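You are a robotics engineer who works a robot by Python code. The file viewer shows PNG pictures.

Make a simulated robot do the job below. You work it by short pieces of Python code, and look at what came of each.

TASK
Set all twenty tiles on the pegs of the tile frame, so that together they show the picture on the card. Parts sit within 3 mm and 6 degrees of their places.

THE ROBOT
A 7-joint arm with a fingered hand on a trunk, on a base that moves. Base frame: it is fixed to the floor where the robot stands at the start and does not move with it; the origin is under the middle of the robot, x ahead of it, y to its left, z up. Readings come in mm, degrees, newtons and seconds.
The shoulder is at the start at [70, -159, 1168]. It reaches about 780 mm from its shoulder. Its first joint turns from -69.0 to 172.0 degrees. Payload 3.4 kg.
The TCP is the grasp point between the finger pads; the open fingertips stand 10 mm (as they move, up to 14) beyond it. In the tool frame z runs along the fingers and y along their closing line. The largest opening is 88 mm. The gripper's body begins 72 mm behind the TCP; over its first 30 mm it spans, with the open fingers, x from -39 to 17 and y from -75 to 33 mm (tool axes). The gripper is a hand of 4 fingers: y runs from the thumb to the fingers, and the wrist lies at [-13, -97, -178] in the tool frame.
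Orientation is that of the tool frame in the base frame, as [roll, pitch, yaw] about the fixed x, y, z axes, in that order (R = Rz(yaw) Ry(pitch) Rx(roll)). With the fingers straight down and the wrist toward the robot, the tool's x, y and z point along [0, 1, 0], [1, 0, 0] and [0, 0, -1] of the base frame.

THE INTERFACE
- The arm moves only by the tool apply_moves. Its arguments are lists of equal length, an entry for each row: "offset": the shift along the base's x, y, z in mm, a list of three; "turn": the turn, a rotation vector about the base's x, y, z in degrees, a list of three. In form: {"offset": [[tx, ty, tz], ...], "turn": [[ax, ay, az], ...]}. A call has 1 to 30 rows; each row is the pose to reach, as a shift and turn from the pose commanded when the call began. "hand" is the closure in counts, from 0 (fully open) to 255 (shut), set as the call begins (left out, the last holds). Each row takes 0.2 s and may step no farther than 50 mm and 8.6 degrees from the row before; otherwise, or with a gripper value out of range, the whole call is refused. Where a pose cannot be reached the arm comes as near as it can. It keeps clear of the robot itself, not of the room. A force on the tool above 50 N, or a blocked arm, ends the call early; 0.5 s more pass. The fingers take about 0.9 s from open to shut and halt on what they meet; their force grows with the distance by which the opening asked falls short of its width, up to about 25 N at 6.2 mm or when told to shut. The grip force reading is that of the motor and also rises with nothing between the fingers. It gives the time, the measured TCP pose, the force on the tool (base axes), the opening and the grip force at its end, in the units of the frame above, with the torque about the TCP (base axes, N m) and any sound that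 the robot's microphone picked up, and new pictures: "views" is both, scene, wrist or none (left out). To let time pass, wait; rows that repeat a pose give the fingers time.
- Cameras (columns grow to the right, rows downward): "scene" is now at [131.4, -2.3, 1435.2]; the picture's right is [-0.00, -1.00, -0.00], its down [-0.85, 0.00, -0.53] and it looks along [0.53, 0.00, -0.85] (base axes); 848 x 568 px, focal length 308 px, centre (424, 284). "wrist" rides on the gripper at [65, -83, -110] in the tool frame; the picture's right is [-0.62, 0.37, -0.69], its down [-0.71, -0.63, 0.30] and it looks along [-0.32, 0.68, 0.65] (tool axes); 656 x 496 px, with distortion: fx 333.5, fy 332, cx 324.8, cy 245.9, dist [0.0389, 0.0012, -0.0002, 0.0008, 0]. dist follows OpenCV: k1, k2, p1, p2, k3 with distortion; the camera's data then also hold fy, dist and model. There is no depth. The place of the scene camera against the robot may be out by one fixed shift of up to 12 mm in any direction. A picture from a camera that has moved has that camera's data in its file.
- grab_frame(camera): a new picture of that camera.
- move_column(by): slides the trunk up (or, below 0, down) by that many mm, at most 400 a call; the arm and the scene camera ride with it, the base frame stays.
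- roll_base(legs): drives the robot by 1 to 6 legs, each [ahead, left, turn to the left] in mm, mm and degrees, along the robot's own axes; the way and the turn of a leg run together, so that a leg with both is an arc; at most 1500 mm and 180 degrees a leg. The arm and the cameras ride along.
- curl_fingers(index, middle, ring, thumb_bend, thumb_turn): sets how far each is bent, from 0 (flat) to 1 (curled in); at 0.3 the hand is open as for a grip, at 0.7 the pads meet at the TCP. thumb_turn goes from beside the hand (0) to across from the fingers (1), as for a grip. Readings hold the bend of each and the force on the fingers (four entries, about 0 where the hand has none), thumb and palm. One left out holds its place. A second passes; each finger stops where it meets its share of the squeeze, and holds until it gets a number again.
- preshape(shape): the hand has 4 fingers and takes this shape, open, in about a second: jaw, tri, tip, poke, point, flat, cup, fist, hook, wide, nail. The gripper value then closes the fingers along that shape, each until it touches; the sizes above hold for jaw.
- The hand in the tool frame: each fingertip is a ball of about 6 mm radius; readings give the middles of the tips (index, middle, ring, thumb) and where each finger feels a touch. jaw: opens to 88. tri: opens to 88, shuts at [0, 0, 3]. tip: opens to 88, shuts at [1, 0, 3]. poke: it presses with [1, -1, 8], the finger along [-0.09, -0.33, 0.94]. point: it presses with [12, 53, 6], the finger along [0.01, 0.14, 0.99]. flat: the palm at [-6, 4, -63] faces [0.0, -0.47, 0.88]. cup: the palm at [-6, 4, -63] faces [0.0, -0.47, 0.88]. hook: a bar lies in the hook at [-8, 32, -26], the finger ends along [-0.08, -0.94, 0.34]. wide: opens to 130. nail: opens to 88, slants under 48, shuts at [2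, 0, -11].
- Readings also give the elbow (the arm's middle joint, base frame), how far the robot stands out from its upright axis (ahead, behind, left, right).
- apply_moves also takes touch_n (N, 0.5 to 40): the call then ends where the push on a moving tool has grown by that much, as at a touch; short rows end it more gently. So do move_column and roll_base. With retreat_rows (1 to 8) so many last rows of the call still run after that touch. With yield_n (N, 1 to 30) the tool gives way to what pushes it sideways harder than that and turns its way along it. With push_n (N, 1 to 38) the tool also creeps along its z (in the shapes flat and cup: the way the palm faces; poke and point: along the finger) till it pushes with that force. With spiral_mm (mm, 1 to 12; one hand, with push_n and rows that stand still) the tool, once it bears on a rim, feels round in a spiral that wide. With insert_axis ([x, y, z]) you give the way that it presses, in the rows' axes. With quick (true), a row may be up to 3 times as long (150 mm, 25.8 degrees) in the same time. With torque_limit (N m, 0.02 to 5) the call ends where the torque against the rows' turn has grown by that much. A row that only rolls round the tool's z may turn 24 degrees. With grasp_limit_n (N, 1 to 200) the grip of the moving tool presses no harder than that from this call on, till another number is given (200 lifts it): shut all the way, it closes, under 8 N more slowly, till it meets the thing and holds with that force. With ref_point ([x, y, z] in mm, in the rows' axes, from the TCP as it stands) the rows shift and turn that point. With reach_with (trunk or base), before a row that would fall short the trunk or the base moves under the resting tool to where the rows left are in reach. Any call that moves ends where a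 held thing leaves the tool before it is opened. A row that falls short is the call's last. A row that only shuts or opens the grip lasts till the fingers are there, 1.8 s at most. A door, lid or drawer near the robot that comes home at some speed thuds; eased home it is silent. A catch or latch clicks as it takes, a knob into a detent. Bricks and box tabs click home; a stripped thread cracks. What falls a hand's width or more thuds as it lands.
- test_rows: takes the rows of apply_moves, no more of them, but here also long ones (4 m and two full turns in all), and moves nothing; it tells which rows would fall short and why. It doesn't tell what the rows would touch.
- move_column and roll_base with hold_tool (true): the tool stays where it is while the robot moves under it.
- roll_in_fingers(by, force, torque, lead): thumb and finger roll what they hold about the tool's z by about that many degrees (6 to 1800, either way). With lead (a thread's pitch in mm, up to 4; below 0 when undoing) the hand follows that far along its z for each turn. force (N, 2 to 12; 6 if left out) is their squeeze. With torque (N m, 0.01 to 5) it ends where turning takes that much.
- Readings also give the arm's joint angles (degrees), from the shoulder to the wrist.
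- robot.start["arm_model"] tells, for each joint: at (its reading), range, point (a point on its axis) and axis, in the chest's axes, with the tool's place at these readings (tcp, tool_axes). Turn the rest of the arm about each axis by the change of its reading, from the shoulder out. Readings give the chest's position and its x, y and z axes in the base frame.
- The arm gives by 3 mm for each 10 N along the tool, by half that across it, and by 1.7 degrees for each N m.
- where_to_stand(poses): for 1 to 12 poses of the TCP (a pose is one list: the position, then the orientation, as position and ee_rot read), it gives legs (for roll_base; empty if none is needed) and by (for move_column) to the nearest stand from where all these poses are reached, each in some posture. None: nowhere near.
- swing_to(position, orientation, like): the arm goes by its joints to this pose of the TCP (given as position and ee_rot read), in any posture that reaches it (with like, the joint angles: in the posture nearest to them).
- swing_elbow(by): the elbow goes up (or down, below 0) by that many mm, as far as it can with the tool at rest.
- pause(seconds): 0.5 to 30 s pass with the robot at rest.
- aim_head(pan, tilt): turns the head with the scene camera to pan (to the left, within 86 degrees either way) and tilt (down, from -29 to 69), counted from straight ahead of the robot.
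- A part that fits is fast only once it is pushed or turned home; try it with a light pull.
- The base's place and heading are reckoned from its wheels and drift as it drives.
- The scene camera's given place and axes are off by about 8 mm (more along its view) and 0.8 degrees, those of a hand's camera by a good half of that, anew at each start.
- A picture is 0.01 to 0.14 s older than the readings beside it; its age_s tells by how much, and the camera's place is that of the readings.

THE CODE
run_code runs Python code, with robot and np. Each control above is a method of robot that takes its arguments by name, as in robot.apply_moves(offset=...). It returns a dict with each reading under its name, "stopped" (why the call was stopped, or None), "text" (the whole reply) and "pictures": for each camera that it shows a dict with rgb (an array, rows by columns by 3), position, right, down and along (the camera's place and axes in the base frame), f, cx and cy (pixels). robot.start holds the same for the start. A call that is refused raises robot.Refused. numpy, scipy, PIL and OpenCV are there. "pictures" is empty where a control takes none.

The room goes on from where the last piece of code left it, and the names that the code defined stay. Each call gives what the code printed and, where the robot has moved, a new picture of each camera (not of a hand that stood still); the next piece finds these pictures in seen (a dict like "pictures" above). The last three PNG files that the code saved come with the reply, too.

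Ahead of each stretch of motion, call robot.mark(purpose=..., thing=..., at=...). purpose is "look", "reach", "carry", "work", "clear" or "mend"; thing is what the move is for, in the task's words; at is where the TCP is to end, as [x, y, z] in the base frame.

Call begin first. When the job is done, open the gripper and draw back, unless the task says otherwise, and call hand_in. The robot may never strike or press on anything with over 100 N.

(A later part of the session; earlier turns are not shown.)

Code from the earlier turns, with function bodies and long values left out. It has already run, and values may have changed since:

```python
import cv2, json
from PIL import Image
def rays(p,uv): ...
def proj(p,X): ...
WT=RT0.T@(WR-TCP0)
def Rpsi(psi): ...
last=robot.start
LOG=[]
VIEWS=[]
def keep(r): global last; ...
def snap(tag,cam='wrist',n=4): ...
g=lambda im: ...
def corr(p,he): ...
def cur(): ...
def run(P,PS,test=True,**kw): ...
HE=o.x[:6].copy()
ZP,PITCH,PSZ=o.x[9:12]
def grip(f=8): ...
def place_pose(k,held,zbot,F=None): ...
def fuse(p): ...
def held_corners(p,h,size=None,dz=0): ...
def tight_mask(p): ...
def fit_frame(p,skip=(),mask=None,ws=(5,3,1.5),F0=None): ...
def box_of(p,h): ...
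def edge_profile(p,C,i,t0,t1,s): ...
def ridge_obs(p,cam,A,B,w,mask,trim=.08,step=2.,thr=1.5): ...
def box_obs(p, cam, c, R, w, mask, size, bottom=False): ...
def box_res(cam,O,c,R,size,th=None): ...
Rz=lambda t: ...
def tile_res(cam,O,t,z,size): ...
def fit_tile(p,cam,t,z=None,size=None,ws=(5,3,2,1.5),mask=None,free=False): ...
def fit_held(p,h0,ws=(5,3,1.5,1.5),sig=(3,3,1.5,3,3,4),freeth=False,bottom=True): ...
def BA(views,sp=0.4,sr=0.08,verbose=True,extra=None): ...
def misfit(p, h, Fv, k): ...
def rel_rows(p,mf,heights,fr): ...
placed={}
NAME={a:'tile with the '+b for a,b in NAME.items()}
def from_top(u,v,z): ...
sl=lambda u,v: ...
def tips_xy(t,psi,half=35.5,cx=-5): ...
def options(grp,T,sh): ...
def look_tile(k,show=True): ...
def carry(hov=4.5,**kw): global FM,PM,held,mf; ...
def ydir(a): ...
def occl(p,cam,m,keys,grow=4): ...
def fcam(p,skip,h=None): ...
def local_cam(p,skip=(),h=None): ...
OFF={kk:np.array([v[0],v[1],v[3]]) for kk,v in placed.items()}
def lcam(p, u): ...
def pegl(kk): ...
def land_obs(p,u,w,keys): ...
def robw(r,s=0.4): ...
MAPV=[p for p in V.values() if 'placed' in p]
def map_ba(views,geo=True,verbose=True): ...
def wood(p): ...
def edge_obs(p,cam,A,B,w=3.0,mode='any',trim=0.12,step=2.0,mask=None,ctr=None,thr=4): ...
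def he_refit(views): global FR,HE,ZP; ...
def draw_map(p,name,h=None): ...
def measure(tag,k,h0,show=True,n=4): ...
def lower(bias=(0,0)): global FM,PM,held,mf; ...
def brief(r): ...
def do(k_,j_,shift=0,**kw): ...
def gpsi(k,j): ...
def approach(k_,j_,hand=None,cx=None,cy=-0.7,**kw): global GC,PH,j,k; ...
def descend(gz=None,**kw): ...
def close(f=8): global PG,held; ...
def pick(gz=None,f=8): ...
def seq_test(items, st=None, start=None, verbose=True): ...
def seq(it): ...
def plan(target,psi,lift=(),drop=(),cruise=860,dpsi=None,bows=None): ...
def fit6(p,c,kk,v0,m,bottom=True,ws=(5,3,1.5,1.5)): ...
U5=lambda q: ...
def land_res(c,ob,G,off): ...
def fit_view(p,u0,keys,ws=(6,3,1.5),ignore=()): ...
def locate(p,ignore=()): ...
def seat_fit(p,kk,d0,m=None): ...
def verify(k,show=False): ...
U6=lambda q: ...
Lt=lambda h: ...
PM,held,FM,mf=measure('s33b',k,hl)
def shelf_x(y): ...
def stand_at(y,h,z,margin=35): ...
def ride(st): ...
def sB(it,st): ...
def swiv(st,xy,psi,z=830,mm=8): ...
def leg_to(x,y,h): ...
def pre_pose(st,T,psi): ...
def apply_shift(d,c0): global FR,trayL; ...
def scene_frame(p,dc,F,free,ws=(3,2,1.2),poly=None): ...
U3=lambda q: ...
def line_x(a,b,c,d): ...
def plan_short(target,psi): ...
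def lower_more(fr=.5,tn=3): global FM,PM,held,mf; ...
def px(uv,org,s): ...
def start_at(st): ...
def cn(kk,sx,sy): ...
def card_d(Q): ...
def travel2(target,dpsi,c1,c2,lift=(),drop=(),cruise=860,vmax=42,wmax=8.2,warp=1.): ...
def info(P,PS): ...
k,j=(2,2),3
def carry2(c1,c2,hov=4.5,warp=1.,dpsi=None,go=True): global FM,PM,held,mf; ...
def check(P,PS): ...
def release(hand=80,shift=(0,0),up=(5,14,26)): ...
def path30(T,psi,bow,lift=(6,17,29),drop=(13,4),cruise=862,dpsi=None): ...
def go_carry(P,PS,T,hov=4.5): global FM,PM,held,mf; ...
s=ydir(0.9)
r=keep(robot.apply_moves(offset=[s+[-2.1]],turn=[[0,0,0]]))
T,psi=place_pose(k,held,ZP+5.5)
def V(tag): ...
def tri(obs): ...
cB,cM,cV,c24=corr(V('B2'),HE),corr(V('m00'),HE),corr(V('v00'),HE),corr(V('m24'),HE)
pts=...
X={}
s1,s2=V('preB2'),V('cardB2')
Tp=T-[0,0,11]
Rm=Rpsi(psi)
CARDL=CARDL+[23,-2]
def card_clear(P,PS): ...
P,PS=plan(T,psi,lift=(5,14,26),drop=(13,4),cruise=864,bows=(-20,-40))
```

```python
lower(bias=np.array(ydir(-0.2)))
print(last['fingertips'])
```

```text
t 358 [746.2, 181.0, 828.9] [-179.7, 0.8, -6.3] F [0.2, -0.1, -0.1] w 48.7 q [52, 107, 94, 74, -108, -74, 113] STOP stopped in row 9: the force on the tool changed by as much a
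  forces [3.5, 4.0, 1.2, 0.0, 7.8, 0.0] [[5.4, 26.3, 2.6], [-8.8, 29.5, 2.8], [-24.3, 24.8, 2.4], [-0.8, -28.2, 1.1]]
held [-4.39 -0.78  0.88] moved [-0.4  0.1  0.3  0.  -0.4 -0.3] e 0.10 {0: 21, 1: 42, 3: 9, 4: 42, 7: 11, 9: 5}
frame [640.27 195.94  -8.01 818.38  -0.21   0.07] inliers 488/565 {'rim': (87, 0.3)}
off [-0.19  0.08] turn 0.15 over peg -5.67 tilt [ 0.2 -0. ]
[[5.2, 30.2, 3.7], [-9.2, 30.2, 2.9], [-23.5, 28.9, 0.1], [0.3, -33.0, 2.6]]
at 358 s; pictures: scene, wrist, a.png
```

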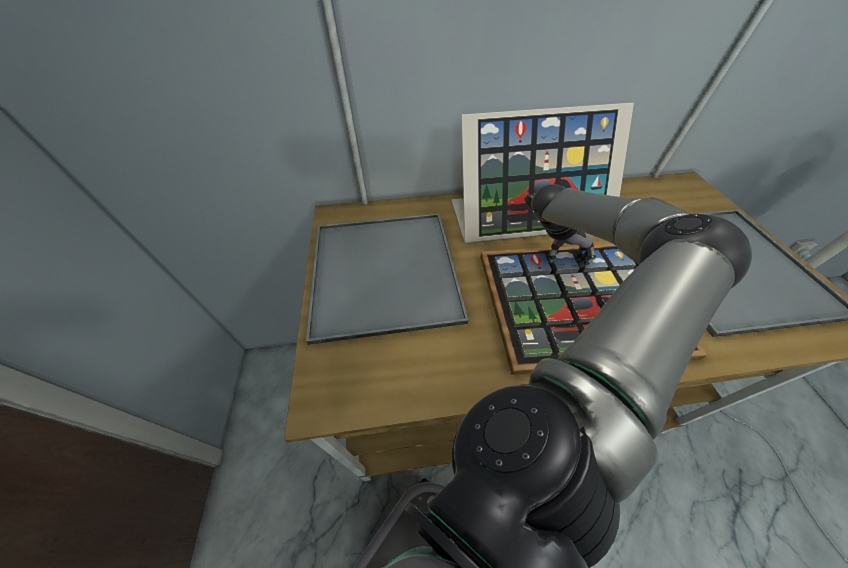

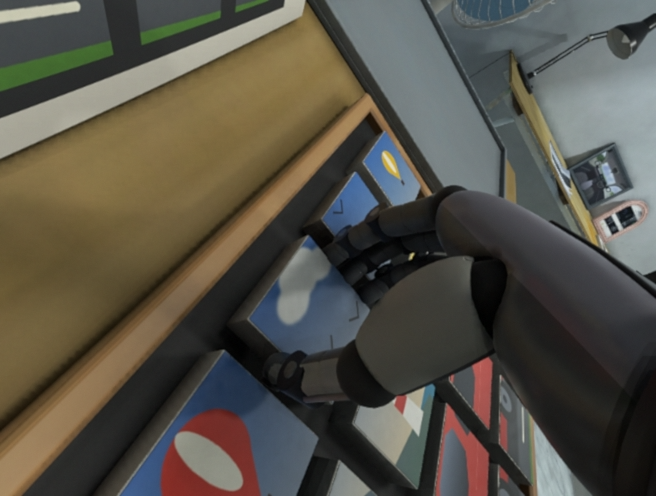

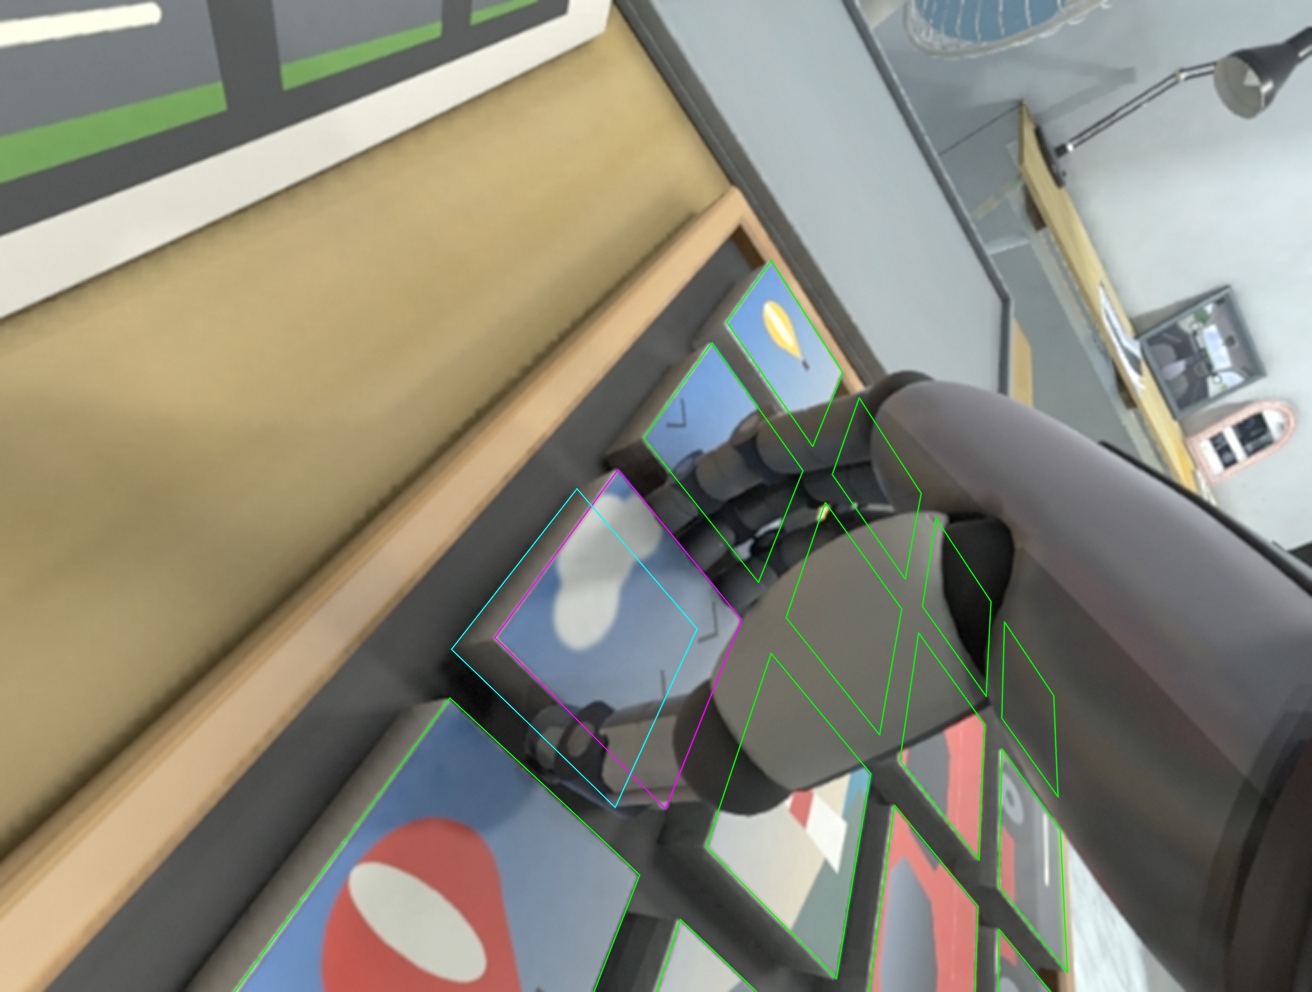

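```python
p0,R0,ps0=cur(); s=ydir(-0.8)
robot.mark(purpose='clear',thing=NAME[k],at=(p0+[s[0],s[1],28]).round().tolist())
r=keep(robot.apply_moves(offset=[s+[2.0]],turn=[[0,0,0]],hand=96)); brief(r); print('  tips',r['fingertips'],'forces',r['finger forces'],r.get('touch'))
```

```text
t 359 [745.2, 182.4, 830.5] [-179.7, 0.8, -6.3] F [-0.6, -0.3, 0.6] w 54.0 q [52, 107, 95, 75, -108, -74, 113] 
  tips [[4.3, 32.8, 2.8], [-8.8, 33.2, 2.8], [-23.9, 31.7, -0.4], [-0.2, -35.9, 3.0]] forces [0.0, 0.4, 0.0, 0.1, 0.4, 0.0] [None, [-9.2, 40.9, 3.2], None, [3.1, -41.5, 2.7]]
at 359 s; pictures: scene, wrist
```

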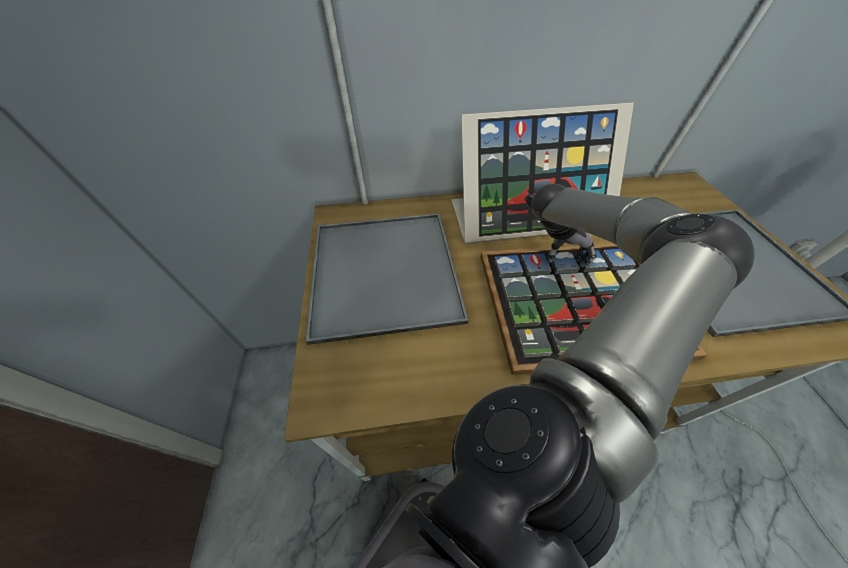

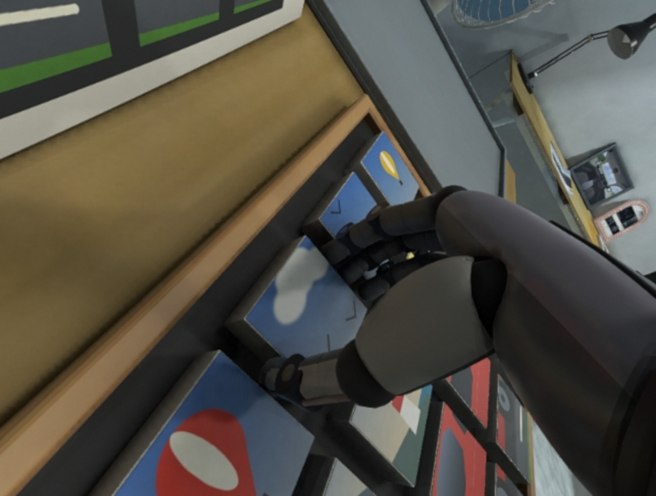

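```python
r=keep(robot.apply_moves(offset=[[0,0,u] for u in(3,9,18,26)],turn=[[0,0,0]]*4)); brief(r); print(r['finger forces'])
verify(k,show=True)
p=MAPV[-1]; u=locate(p,ignore=[(0,1),(0,3),(0,2)])
for kk in ((0,1),(0,3),(0,4),(1,2)):
    s_,v,O,e=seat_fit(p,kk,OFF[kk]); print(kk,v.round(2),'e %.2f'%e,len(O),'was',placed[kk].round(2))
```

```text
t 360 [743.3, 180.3, 856.9] [-179.7, 0.8, -6.3] F [-0.5, 0.1, -0.4] w 54.9 q [53, 109, 98, 77, -108, -78, 111] 
[0.0, 0.1, 0.1, 0.0, 0.0, 0.1]
frame [640.62 195.37  -7.99 817.64  -0.08  -0.03] inliers 420/541 {'rim': (83, 0.43), (3, 4): (19, 1.46)}
SEATED (0, 2) dx dy top turn [ 0.39  0.3  10.95 -0.09] e 0.12 86
frame [640.7  195.39  -8.03 817.63  -0.11  -0.06] inliers 346/414 {'rim': (83, 0.23), (3, 4): (21, 1.37)}
(0, 1) [ 0.45  0.47 10.55  0.02] e 0.06 158 was [ 0.68 -0.2  10.33  0.04]
(0, 3) [-0.18 -0.45 11.04 -0.12] e 0.06 98 was [-0.39 -0.29 10.96  0.08]
(0, 4) [-0.26 -0.66 10.81  0.01] e 0.06 76 was [-0.23 -0.85 10.86 -0.01]
(1, 2) [ 0.07 -0.34 10.78 -0.  ] e 0.05 47 was [-0.15 -0.39 10.89  0.05]
at 360 s; pictures: scene, wrist, v.png
```

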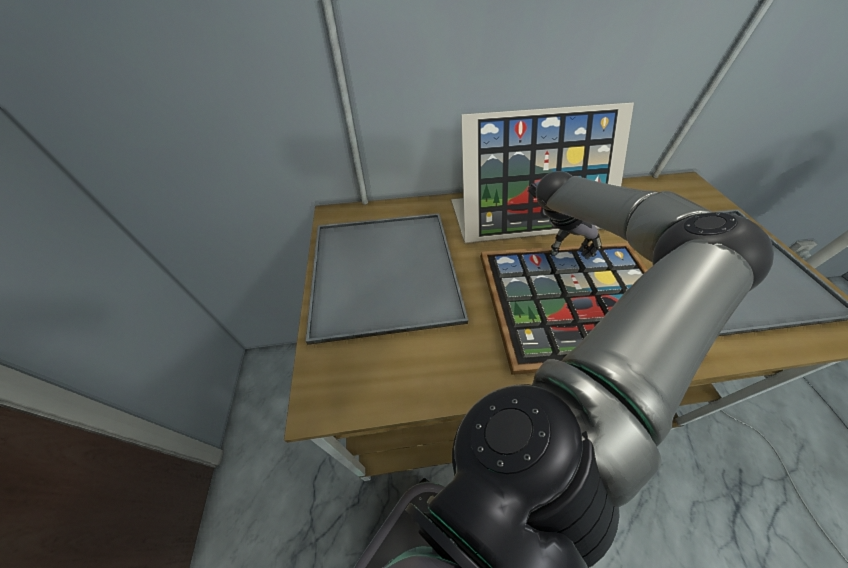

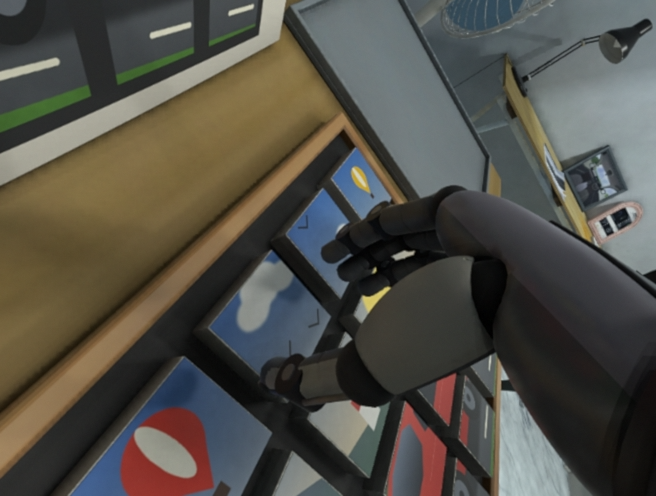

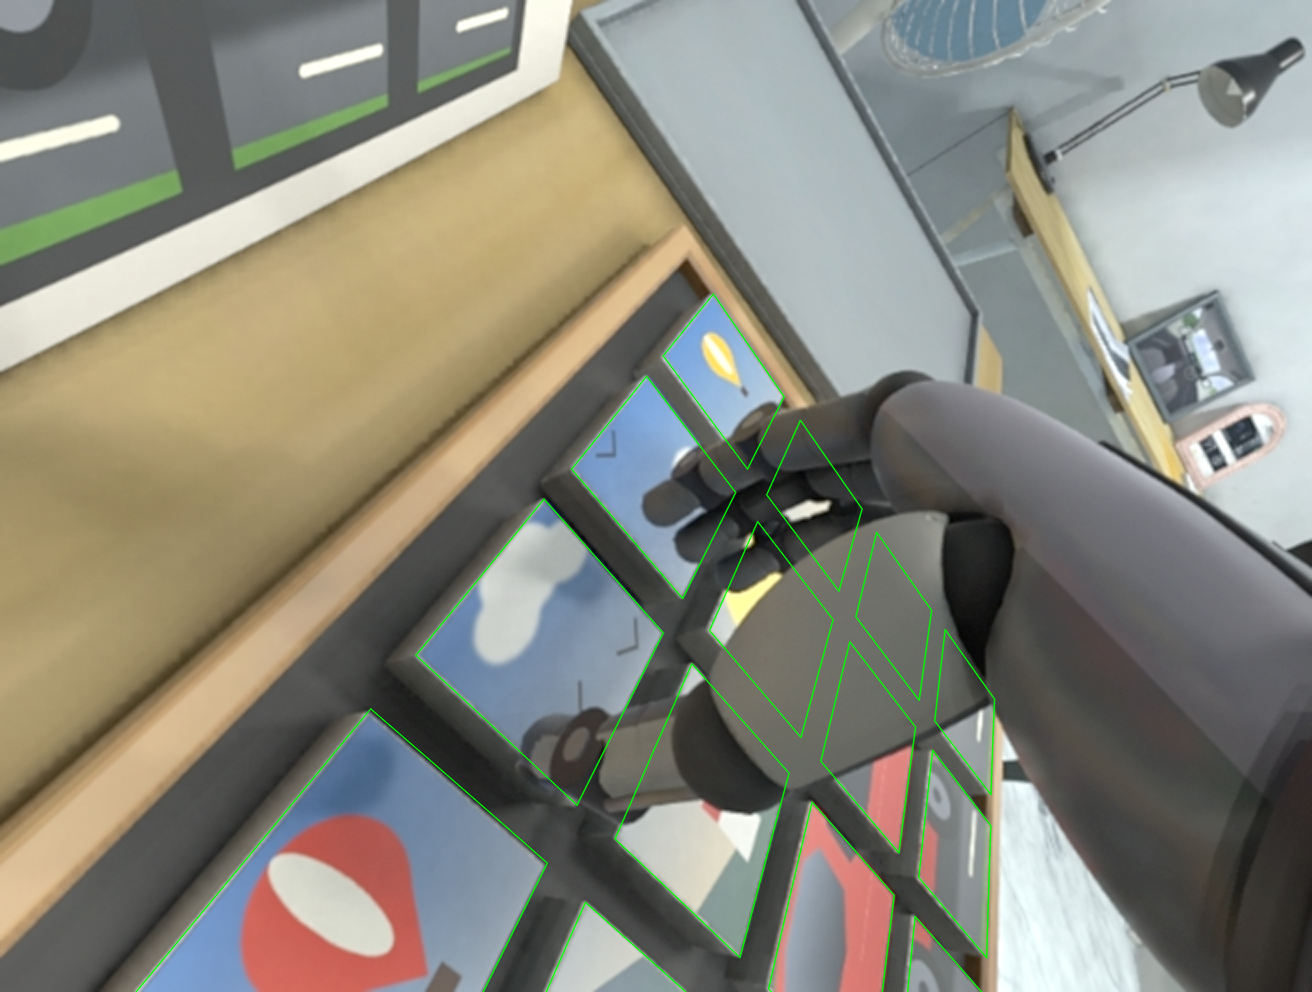

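```python
for tg,ps in (((600,20,925),-15),((600,30,930),-30),((620,20,930),-15),((580,10,920),-30),((900,700,950),0),((800,730,960),-20)):
    try:
        P,PS=plan(tg,ps,cruise=tg[2]); print(tg,ps,info(P,PS))
    except RuntimeError as e: print(tg,ps,str(e)[:200])
```

```text
path rows 13 bow 0 wrist 446-525 turn 81
(600, 20, 925) -15 rows 13 wrist 446-525 card 92 ok
path rows 11 bow 0 wrist 445-495 turn 66
(600, 30, 930) -30 rows 11 wrist 445-495 card 94 ok
path rows 13 bow 0 wrist 451-532 turn 81
(620, 20, 930) -15 rows 13 wrist 451-532 card 93 ok
path rows 11 bow 0 wrist 445-507 turn 66
(580, 10, 920) -30 rows 11 wrist 445-507 card 93 ok
path rows 17 bow 0 wrist 413-493 turn 96
(900, 700, 950) 0 rows 17 wrist 413-493 card 67 ok
path rows 59 bow 0 wrist 374-477 turn 76
(800, 730, 960) -20 rows 59 wrist 374-477 card 93 ok
at 360 s; pictures: scene, wrist
```

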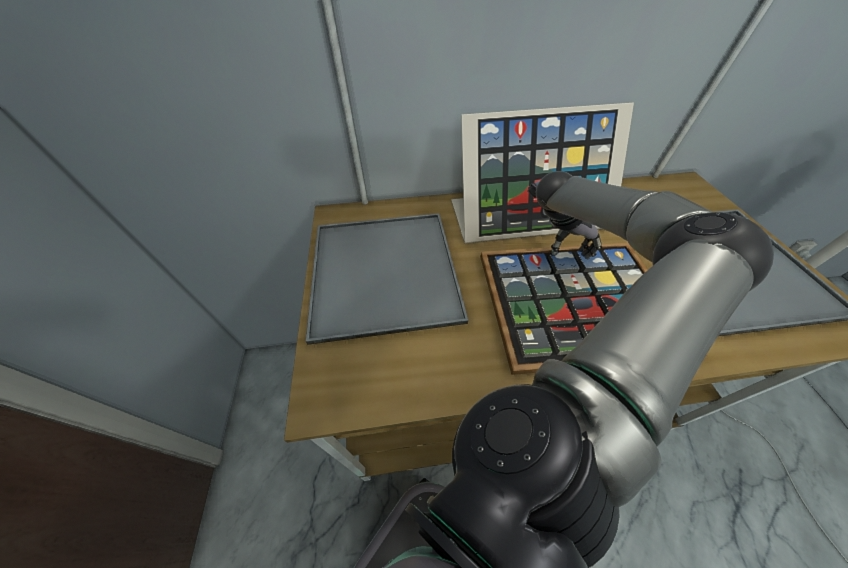

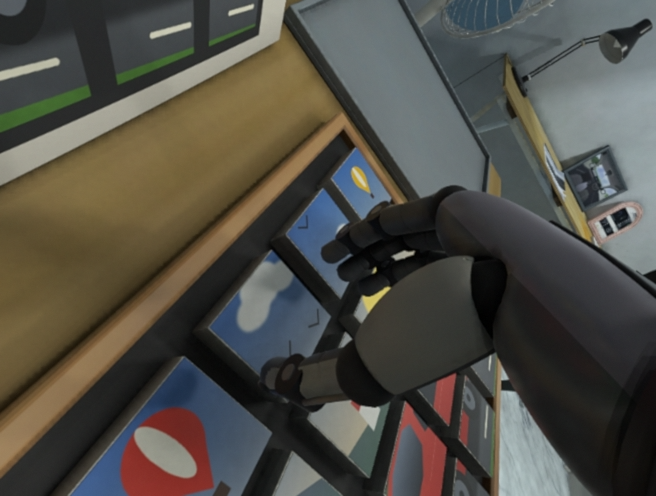

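```python
P,PS=plan((600,20,928),-15,cruise=928)
robot.mark(purpose='clear',thing='tile frame',at=[600,20,928])
r=run(P,PS,test=False,hand=0); print(r['finger forces'],r['stopped'])
sc=snap('final','scene',n=10); rgb=np.ascontiguousarray(g(sc['rgb']))
a=cv2.resize(rgb[100:380,455:715],None,fx=4,fy=4,interpolation=cv2.INTER_CUBIC); Image.fromarray(a).save('a.png')
```

```text
path rows 13 bow 0 wrist 446-526 turn 81
 t 363 [601.3, 20.2, 926.7] [-180.0, 0.2, 75.4] F [-0.7, 0.8, -0.3] w 82.1 q [89, 141, 91, 60, -70, -58, -33] 
[0.0, 0.1, 0.0, 0.0, 0.1, 0.0] None
at 363 s; pictures: scene, wrist, a.png
```

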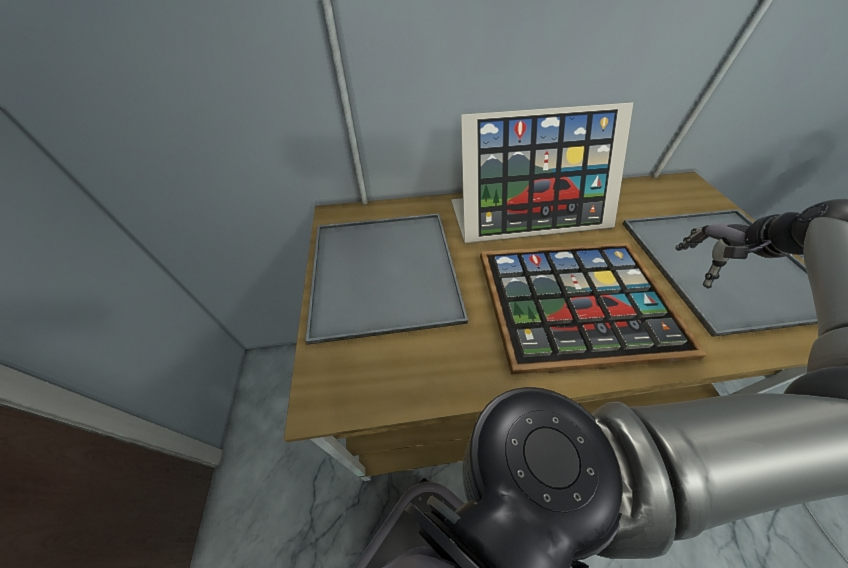

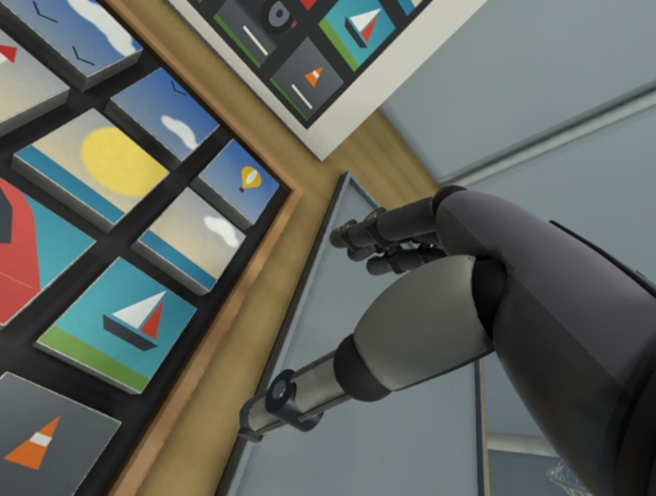

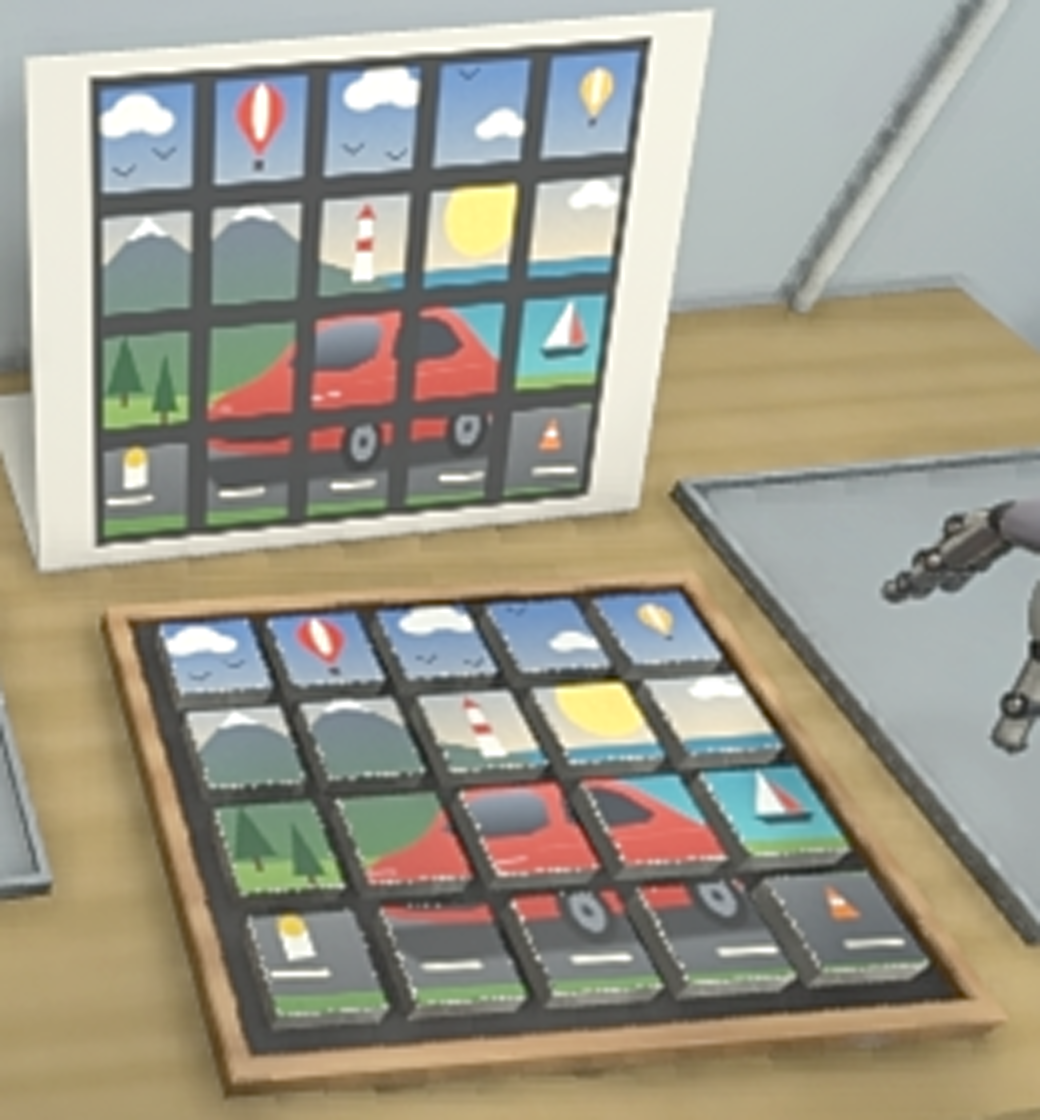

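```python
S=2.0; Wd,Hd=int(326*S),int(258*S); m=16
def rect(quad):
    q=np.array([px(c,(455,100),4) for c in quad],np.float32); H=cv2.getPerspectiveTransform(q,np.float32([[m,m],[m+Wd,m],[m+Wd,m+Hd],[m,m+Hd]]))
    im=cv2.warpPerspective(rgb,H,(Wd+2*m,Hd+2*m),flags=cv2.INTER_CUBIC)
    for r_ in range(4):
        for c_ in range(5): cv2.rectangle(im,(int(m+c_*68*S),int(m+r_*68*S)),(int(m+(c_*68+54)*S),int(m+(r_*68+54)*S)),(255,0,255),1)
    return im
Image.fromarray(np.vstack([rect([(98,85),(645,45),(585,490),(104,538)]),rect([(159,624),(676,590),(928,962),(274,1012)])])).save('a.png')
pf=fuse(snap('finalw',n=4)); pf['held']=None; pf['placed']=list(placed); locate(pf)
for kk in ((0,2),(0,3),(0,4),(1,3),(1,4),(2,4),(3,4)):
    s_,v,O,e=seat_fit(pf,kk,OFF[kk]); print(kk,v.round(2),'e %.2f'%e,len(O))
A=np.array(list(placed.values())); print(len(placed),'max shift',np.hypot(A[:,0],A[:,1]).max().round(2),'top',A[:,2].min().round(1),A[:,2].max().round(1),'max turn',np.abs(A[:,3]).max().round(2))
print('largest force',max(np.linalg.norm(L_['contact_force']) for L_ in LOG).round(1),'sounds',[L_['time'] for L_ in LOG if 'sound' in L_['text'] or 'heard' in L_['text']])
```

```text
frame [640.67 196.39  -7.89 818.15   0.03  -0.04] inliers 549/824 {'rim': (24, 0.72), (1, 2): (39, 0.29), (1, 3): (115, 0.74), (2, 4): (166, 0.26), (3, 4): (84, 0.55)}
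(0, 2) [ 0.64  0.32 10.28  0.14] e 0.08 122
(0, 3) [-0.44 -0.61 10.79 -0.09] e 0.09 97
(0, 4) [ 0.6  -0.77  9.74  0.16] e 0.06 109
(1, 3) [-0.05  1.31 10.39  0.1 ] e 0.14 173
(1, 4) [ 0.59 -0.77 10.29 -0.23] e 0.09 129
(2, 4) [ 0.33  0.13 11.35  0.03] e 0.06 166
(3, 4) [ 0.31  0.29 10.62 -0.07] e 0.05 84
20 max shift 0.97 top 10.3 11.3 max turn 0.25
largest force 3.2 sounds []
at 363 s; pictures: a.png
```

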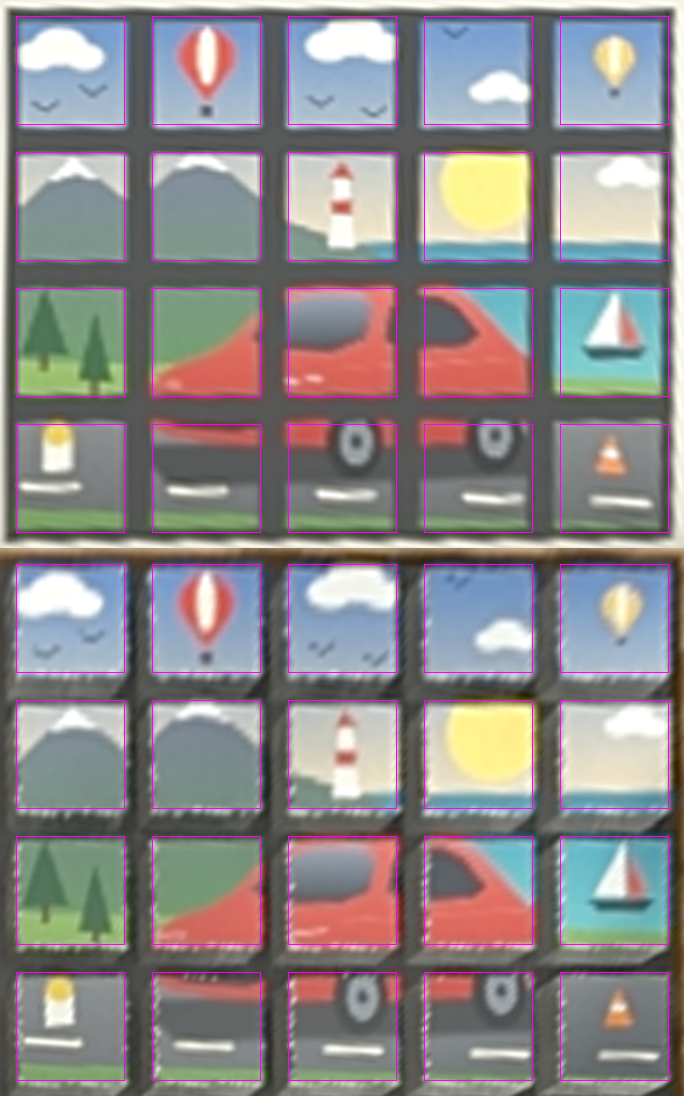

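Request:
hand_in()

```text
Handed in.
```

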